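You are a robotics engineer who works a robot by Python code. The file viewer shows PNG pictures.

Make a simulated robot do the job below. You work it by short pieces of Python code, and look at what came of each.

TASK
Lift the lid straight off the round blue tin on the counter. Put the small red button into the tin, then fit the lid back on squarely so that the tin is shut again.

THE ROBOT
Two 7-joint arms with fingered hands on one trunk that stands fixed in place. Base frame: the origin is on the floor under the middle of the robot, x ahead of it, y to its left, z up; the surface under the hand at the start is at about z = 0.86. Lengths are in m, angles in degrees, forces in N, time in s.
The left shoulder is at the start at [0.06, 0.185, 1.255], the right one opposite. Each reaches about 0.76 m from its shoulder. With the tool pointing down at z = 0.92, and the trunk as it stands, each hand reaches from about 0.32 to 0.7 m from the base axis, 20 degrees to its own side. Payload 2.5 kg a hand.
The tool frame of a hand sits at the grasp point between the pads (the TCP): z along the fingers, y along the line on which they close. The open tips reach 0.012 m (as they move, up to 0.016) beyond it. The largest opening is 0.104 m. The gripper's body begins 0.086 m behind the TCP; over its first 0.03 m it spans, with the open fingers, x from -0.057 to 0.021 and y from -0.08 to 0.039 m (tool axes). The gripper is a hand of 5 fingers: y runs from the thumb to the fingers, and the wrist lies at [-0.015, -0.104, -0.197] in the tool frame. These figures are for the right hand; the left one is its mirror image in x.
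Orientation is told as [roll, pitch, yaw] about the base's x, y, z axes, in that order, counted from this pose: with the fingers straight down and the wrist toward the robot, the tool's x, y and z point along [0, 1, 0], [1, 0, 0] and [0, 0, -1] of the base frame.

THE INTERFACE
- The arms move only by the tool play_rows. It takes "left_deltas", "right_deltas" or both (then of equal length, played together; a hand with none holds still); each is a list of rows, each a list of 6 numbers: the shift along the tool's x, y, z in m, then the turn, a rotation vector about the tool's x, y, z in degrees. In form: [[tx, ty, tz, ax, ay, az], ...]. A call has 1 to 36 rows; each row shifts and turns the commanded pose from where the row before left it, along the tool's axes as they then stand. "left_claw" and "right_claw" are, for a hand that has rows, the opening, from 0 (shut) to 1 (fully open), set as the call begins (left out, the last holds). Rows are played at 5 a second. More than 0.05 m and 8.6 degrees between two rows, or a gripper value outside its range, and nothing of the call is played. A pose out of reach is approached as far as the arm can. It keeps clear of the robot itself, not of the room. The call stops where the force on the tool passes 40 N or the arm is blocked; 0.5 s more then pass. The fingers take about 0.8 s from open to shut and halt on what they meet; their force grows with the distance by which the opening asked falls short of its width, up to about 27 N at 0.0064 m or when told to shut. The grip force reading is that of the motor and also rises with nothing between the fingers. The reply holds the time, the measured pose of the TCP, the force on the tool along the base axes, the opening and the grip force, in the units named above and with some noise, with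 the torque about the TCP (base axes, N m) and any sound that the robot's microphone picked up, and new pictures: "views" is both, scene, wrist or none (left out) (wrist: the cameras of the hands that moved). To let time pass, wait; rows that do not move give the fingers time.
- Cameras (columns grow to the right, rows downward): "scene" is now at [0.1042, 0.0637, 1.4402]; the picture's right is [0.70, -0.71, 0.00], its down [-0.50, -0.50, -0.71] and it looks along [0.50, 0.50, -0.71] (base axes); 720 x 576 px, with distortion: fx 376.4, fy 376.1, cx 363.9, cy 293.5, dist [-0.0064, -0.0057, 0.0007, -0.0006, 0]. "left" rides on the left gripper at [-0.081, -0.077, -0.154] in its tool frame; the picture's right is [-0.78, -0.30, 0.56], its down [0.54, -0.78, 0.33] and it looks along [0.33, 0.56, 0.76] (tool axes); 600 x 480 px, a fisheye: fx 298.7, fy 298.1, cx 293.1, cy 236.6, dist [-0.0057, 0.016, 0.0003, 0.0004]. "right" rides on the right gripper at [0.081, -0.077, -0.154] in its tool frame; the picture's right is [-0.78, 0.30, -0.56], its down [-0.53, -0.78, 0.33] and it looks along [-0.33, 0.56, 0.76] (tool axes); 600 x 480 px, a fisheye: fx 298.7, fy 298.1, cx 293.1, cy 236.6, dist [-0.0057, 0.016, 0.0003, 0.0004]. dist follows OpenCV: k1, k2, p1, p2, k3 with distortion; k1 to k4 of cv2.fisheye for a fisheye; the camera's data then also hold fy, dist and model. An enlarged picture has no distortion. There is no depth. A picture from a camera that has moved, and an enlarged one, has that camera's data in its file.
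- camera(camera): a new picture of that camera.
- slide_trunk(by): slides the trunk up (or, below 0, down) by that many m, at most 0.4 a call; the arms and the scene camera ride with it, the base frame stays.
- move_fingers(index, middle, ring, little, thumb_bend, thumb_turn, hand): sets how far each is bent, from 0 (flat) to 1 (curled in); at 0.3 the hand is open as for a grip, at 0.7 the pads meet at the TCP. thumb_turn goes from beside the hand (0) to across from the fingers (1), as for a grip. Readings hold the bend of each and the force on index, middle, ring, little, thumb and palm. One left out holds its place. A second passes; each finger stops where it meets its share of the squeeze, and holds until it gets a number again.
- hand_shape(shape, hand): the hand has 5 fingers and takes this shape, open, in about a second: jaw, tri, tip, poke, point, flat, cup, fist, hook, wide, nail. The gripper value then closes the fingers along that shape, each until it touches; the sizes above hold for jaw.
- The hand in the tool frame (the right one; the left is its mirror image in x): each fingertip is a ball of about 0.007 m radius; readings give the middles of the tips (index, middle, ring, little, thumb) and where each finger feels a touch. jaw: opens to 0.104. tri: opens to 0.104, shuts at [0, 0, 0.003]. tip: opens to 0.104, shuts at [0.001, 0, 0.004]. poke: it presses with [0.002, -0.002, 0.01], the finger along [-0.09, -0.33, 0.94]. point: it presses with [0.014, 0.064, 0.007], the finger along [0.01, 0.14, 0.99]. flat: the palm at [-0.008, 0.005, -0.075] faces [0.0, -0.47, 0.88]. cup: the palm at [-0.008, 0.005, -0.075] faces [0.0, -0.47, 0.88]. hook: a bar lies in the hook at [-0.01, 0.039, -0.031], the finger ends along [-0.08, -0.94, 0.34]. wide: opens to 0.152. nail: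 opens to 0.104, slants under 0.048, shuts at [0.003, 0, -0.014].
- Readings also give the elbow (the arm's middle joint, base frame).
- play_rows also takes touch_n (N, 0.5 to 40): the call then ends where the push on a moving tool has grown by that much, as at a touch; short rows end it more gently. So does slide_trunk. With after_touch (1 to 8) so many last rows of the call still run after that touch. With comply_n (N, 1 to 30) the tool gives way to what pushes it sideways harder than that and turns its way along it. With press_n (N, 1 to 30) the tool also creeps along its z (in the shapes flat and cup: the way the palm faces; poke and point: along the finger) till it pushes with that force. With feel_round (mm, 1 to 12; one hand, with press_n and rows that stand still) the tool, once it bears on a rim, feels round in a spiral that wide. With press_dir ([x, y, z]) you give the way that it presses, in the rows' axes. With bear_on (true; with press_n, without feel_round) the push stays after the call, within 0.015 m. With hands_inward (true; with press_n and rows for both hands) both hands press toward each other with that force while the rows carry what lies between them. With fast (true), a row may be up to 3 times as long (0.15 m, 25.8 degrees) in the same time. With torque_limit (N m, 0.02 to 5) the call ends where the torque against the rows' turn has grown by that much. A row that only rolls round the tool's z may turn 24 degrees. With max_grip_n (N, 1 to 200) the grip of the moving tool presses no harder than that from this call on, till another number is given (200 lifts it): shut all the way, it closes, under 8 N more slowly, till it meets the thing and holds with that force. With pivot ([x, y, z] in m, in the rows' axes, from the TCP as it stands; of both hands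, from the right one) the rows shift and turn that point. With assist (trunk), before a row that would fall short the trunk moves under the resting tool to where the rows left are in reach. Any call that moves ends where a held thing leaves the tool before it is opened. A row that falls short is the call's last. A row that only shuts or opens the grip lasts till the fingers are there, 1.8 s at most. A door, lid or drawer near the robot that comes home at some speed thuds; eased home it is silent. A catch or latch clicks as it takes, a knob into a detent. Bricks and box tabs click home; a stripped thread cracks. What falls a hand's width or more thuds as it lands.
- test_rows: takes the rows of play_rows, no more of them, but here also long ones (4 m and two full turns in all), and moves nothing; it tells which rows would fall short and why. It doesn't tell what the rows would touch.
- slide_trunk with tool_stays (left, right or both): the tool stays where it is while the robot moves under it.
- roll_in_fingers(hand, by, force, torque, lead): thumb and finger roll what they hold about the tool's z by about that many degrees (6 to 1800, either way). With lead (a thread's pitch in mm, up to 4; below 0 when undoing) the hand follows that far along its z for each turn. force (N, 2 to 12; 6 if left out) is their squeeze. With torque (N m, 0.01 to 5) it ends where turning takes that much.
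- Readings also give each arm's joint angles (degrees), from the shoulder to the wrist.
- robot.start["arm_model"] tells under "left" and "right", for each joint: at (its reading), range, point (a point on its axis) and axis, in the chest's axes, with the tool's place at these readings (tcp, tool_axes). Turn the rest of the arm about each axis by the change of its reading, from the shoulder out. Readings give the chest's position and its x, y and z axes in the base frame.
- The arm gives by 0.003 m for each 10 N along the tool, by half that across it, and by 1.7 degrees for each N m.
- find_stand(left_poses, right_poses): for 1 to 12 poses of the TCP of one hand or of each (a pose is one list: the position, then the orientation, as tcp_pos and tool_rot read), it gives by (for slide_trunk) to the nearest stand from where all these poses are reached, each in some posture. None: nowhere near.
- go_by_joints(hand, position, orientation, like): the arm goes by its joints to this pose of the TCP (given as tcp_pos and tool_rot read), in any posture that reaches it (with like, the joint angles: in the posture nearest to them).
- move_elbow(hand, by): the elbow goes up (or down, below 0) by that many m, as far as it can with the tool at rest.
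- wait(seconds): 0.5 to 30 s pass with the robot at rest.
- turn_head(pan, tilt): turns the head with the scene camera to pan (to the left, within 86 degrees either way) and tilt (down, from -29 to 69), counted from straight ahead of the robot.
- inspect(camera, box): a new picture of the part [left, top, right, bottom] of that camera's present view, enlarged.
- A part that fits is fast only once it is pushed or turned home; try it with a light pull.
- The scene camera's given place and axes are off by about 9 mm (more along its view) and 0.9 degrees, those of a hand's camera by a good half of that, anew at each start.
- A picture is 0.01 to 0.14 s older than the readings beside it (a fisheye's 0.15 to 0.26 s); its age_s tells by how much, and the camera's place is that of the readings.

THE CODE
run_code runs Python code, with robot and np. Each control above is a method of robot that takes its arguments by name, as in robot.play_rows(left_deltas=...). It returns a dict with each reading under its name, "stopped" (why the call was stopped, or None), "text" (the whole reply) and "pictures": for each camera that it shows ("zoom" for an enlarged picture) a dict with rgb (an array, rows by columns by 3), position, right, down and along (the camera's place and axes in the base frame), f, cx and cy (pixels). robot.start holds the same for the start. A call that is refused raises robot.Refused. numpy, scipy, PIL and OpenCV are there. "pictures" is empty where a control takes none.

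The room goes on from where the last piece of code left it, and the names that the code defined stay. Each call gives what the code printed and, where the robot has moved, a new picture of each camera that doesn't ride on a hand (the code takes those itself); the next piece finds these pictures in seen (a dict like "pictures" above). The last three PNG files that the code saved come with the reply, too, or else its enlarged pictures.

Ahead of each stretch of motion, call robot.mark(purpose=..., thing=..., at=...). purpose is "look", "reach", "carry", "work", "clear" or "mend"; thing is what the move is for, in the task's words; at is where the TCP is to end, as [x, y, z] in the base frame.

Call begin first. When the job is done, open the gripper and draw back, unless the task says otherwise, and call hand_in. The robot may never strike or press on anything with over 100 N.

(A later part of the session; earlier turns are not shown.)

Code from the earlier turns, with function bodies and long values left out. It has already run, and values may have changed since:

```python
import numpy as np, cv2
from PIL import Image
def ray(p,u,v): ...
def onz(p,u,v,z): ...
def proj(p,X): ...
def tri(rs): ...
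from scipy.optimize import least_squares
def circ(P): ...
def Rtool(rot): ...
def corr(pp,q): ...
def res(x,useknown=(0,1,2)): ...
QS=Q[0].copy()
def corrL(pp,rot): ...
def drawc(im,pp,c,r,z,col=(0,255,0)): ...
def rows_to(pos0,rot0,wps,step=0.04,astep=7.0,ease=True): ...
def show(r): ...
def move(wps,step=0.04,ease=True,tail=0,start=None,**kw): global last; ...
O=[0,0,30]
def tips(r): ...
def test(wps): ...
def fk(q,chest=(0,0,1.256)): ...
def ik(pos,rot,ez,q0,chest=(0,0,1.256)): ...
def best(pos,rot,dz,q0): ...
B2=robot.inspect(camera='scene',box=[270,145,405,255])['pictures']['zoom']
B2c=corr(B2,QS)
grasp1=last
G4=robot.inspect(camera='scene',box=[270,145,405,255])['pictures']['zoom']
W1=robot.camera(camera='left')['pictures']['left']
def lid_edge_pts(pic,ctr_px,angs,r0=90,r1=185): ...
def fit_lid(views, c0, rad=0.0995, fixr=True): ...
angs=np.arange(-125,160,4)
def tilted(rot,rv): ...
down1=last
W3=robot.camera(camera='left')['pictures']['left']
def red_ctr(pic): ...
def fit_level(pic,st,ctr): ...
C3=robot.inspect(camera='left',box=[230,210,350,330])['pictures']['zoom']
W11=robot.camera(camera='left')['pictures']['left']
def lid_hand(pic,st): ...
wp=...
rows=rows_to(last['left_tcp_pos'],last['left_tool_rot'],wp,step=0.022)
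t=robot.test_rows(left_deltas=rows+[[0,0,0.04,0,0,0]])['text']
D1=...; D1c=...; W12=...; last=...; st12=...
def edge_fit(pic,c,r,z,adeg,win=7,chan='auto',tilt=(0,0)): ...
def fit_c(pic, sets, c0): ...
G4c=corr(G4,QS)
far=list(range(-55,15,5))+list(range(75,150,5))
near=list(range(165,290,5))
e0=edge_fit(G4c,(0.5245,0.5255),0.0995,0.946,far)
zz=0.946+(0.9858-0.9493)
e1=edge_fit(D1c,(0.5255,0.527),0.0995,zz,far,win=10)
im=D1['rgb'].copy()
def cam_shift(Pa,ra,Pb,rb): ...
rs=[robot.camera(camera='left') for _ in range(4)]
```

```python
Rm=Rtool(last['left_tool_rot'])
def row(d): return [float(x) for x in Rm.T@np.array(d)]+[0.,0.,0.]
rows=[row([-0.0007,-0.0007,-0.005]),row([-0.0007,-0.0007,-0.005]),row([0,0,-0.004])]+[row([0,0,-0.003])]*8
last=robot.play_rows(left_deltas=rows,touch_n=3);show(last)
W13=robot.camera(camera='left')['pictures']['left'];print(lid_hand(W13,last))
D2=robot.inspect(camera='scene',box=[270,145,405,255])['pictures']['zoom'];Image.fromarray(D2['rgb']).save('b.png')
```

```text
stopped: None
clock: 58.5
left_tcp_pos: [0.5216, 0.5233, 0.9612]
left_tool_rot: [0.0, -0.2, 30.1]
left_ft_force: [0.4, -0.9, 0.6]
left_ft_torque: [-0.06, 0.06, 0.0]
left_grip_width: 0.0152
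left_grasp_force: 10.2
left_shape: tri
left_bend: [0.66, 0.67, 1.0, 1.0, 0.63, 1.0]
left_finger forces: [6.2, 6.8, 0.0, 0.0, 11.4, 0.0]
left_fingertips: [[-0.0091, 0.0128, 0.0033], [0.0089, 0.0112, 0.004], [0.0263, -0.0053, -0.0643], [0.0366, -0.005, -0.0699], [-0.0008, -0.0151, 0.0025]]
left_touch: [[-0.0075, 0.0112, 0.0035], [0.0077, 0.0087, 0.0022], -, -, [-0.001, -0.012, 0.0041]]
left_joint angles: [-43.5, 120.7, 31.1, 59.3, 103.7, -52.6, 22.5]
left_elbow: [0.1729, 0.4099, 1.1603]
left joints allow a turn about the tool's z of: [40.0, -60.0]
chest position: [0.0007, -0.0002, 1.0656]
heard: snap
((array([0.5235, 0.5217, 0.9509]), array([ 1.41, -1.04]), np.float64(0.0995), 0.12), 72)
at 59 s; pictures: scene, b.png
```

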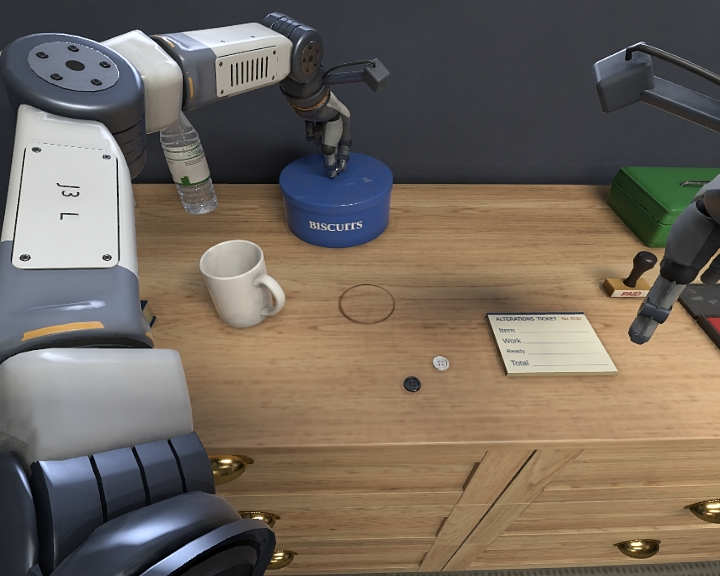

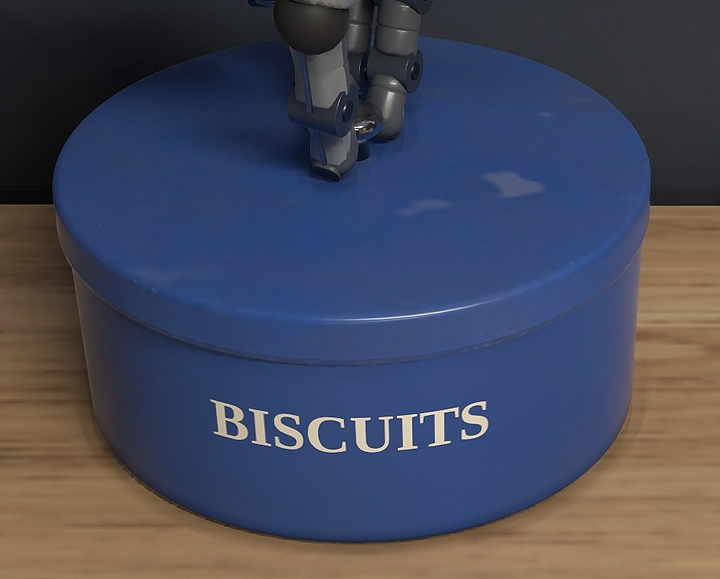

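```python
robot.mark(purpose='work',thing='lid of the round blue tin',at=[0.522,0.524,0.959])
last=robot.play_rows(left_deltas=[[0.]*6]*7,press_n=10);show(last)
W14=robot.camera(camera='left')['pictures']['left'];print(lid_hand(W14,last))
D3=robot.inspect(camera='scene',box=[270,145,405,255])['pictures']['zoom'];Image.fromarray(D3['rgb']).save('b.png')
```

```text
stopped: None
clock: 60.1
left_tcp_pos: [0.5222, 0.5221, 0.9599]
left_tool_rot: [-0.2, -0.2, 30.0]
left_ft_force: [-0.5, 1.0, 7.3]
left_mean force: [-0.14, -0.89, 7.18]
left_ft_torque: [-0.09, 0.12, 0.0]
left_grip_width: 0.0155
left_grasp_force: 9.5
left_shape: tri
left_bend: [0.66, 0.67, 1.0, 1.0, 0.63, 1.0]
left_finger forces: [7.6, 7.7, 0.1, 0.1, 15.3, 0.2]
left_fingertips: [[-0.0091, 0.0128, 0.0033], [0.0079, 0.011, 0.0027], [0.0263, -0.0053, -0.0643], [0.0366, -0.005, -0.0699], [-0.0008, -0.0151, 0.0025]]
left_touch: [[-0.0074, 0.0119, 0.0042], [0.0082, 0.0092, 0.0044], -, -, [-0.0021, -0.014, 0.0062]]
left_joint angles: [-43.6, 120.7, 31.1, 59.4, 103.7, -52.4, 22.6]
left_elbow: [0.1725, 0.4112, 1.1604]
left joints allow a turn about the tool's z of: [40.0, -60.0]
chest position: [0.0003, -0.0004, 1.0655]
((array([0.5248, 0.5217, 0.9488]), array([ 1.4, -0.5]), np.float64(0.0995), 0.12), 72)
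at 60 s; pictures: scene, b.png
```

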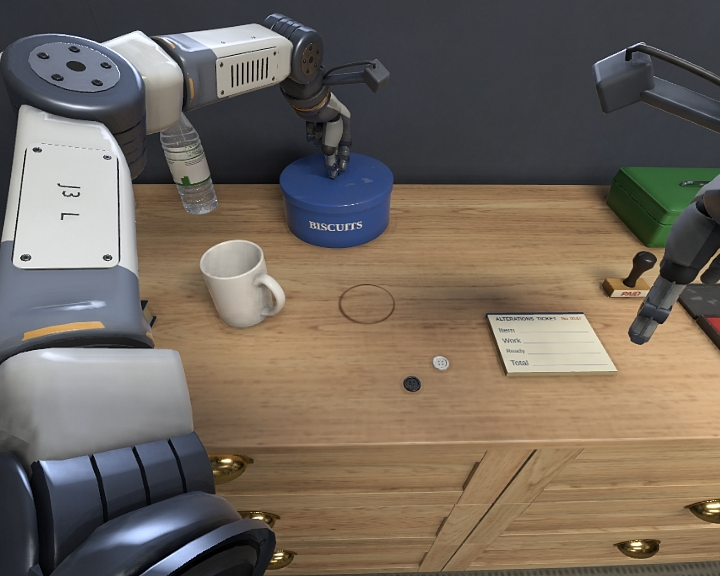

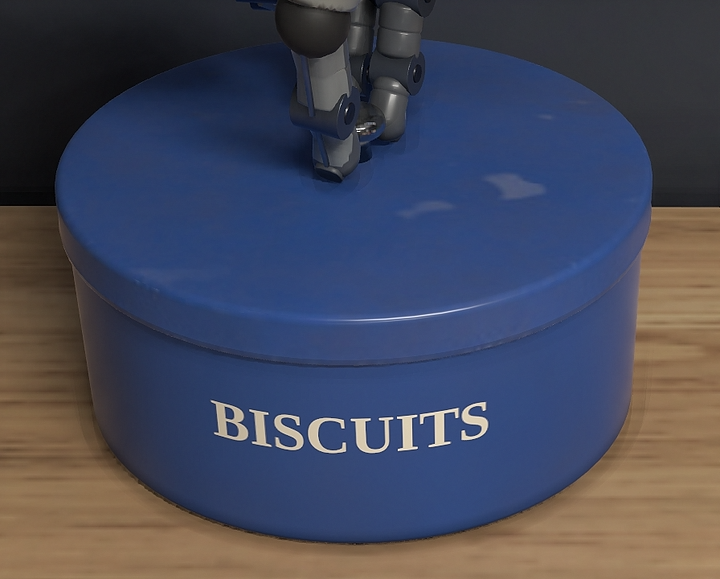

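```python
robot.mark(purpose='clear',thing='lid of the round blue tin',at=[0.46,0.44,1.08])
last=robot.play_rows(left_deltas=[[0,0,-0.0012,0,0,0],[0,0,0,0,0,0],[0,0,-0.001,0,0,0]],left_claw=0.7);print(last['text'].split('\n')[-1],last['left_grip_width'],last['left_finger forces'],last['left_tcp_pos'])
wp=[([0.522,0.523,1.005],O),([0.50,0.495,1.05],O),([0.46,0.44,1.08],O)]
rows=rows_to(last['left_tcp_pos'],last['left_tool_rot'],wp,step=0.032)
t=robot.test_rows(left_deltas=rows)['text'];print(t)
if t.startswith('every') and last['left_grip_width']>0.04:
    last=robot.play_rows(left_deltas=rows,left_claw=1.0);show(last)
E1=robot.inspect(camera='scene',box=[270,145,405,255])['pictures']['zoom'];E1c=corr(E1,QS);Image.fromarray(E1['rgb']).save('b.png')
W15=robot.camera(camera='left')['pictures']['left'];Image.fromarray(W15['rgb']).save('a.png')
for nm,pp in (('before',B2c),('now',E1c)):
    print(nm,'base',fit_c(pp,[(edge_fit(pp,(0.5245,0.5255),0.098,0.861,near),0,0)],(0.5245,0.5255,0.861)),'lid',fit_c(pp,[(edge_fit(pp,(0.5245,0.5255),0.0995,0.946,far),0,0)],(0.5245,0.5255,0.946)))
Image.fromarray(np.hstack([B2['rgb'],E1['rgb']])).save('c.png')
```

```text
head pan, tilt: [44.8, 44.9] 0.0802 [0.1, 2.0, 0.1, 0.0, 0.0, 0.1] [0.5207, 0.5229, 0.958]
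every row is in reach
left fingertips at the last pose, as now bent (base frame): [[0.512, 0.462, 1.078], [0.501, 0.475, 1.078], [0.443, 0.46, 1.139], [0.436, 0.47, 1.144], [0.412, 0.413, 1.078]]
stopped: None
clock: 63.1
left_tcp_pos: [0.4615, 0.4426, 1.0807]
left_tool_rot: [0.0, 0.0, 30.1]
left_ft_force: [0.0, 1.0, 0.1]
left_ft_torque: [-0.04, 0.0, 0.0]
left_grip_width: 0.103
left_grasp_force: 0.0
left_shape: tri
left_bend: [0.32, 0.3, 0.95, 0.96, 0.3, 0.97]
left_finger forces: [0.0, 0.1, 0.0, 0.0, 0.0, 0.1]
left_fingertips: [[-0.009, 0.054, 0.0035], [0.0086, 0.0585, 0.0039], [0.0248, -0.0075, -0.0564], [0.0359, -0.0078, -0.0622], [-0.0001, -0.0598, 0.0014]]
left_joint angles: [-14.2, 120.9, 28.0, 81.0, 96.9, -74.3, 36.5]
left_elbow: [0.1165, 0.4099, 1.203]
left joints allow a turn about the tool's z of: [70.0, -80.0]
chest position: [0.0007, -0.0, 1.0655]
before base (array([0.5235, 0.5246, 0.0971]), np.float64(0.06)) lid (array([0.5244, 0.5258, 0.0995]), np.float64(0.19))
now base (array([0.5237, 0.5247, 0.0971]), np.float64(0.09)) lid (array([0.5246, 0.526 , 0.0994]), np.float64(0.25))
at 63 s; pictures: scene, b.png, a.png, c.png
```

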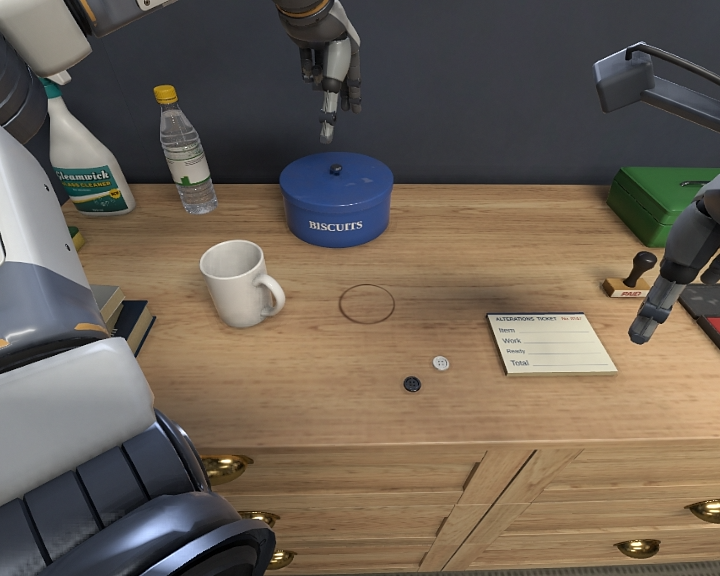

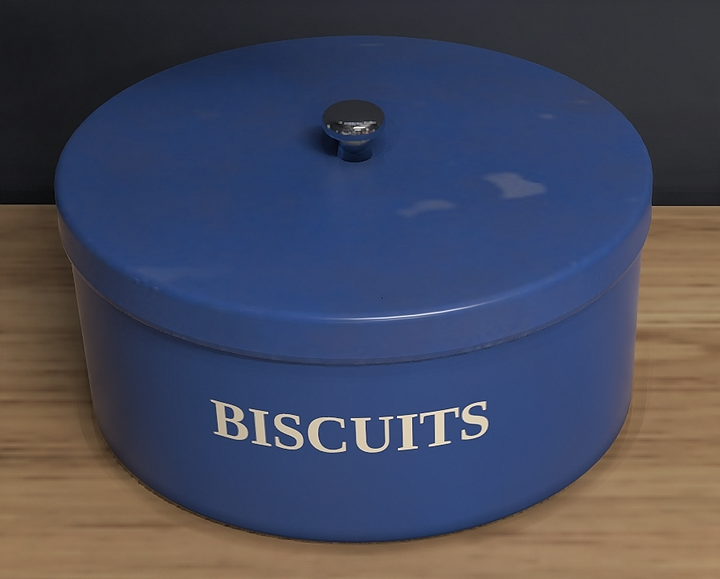

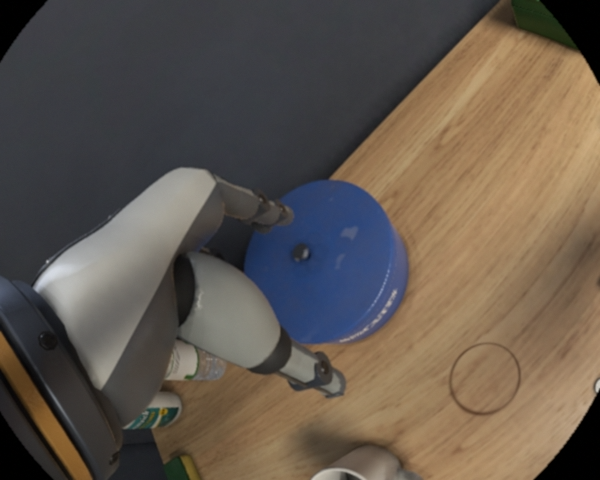

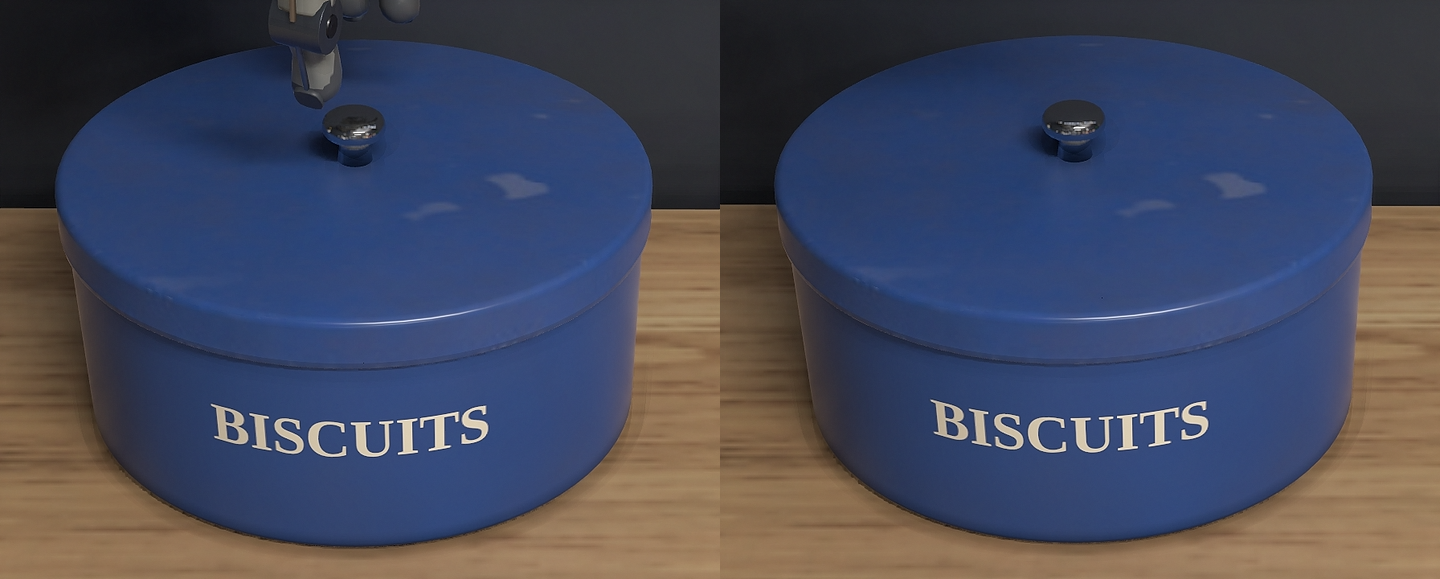

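Request:
hand_in()

```text
Handed in.
```

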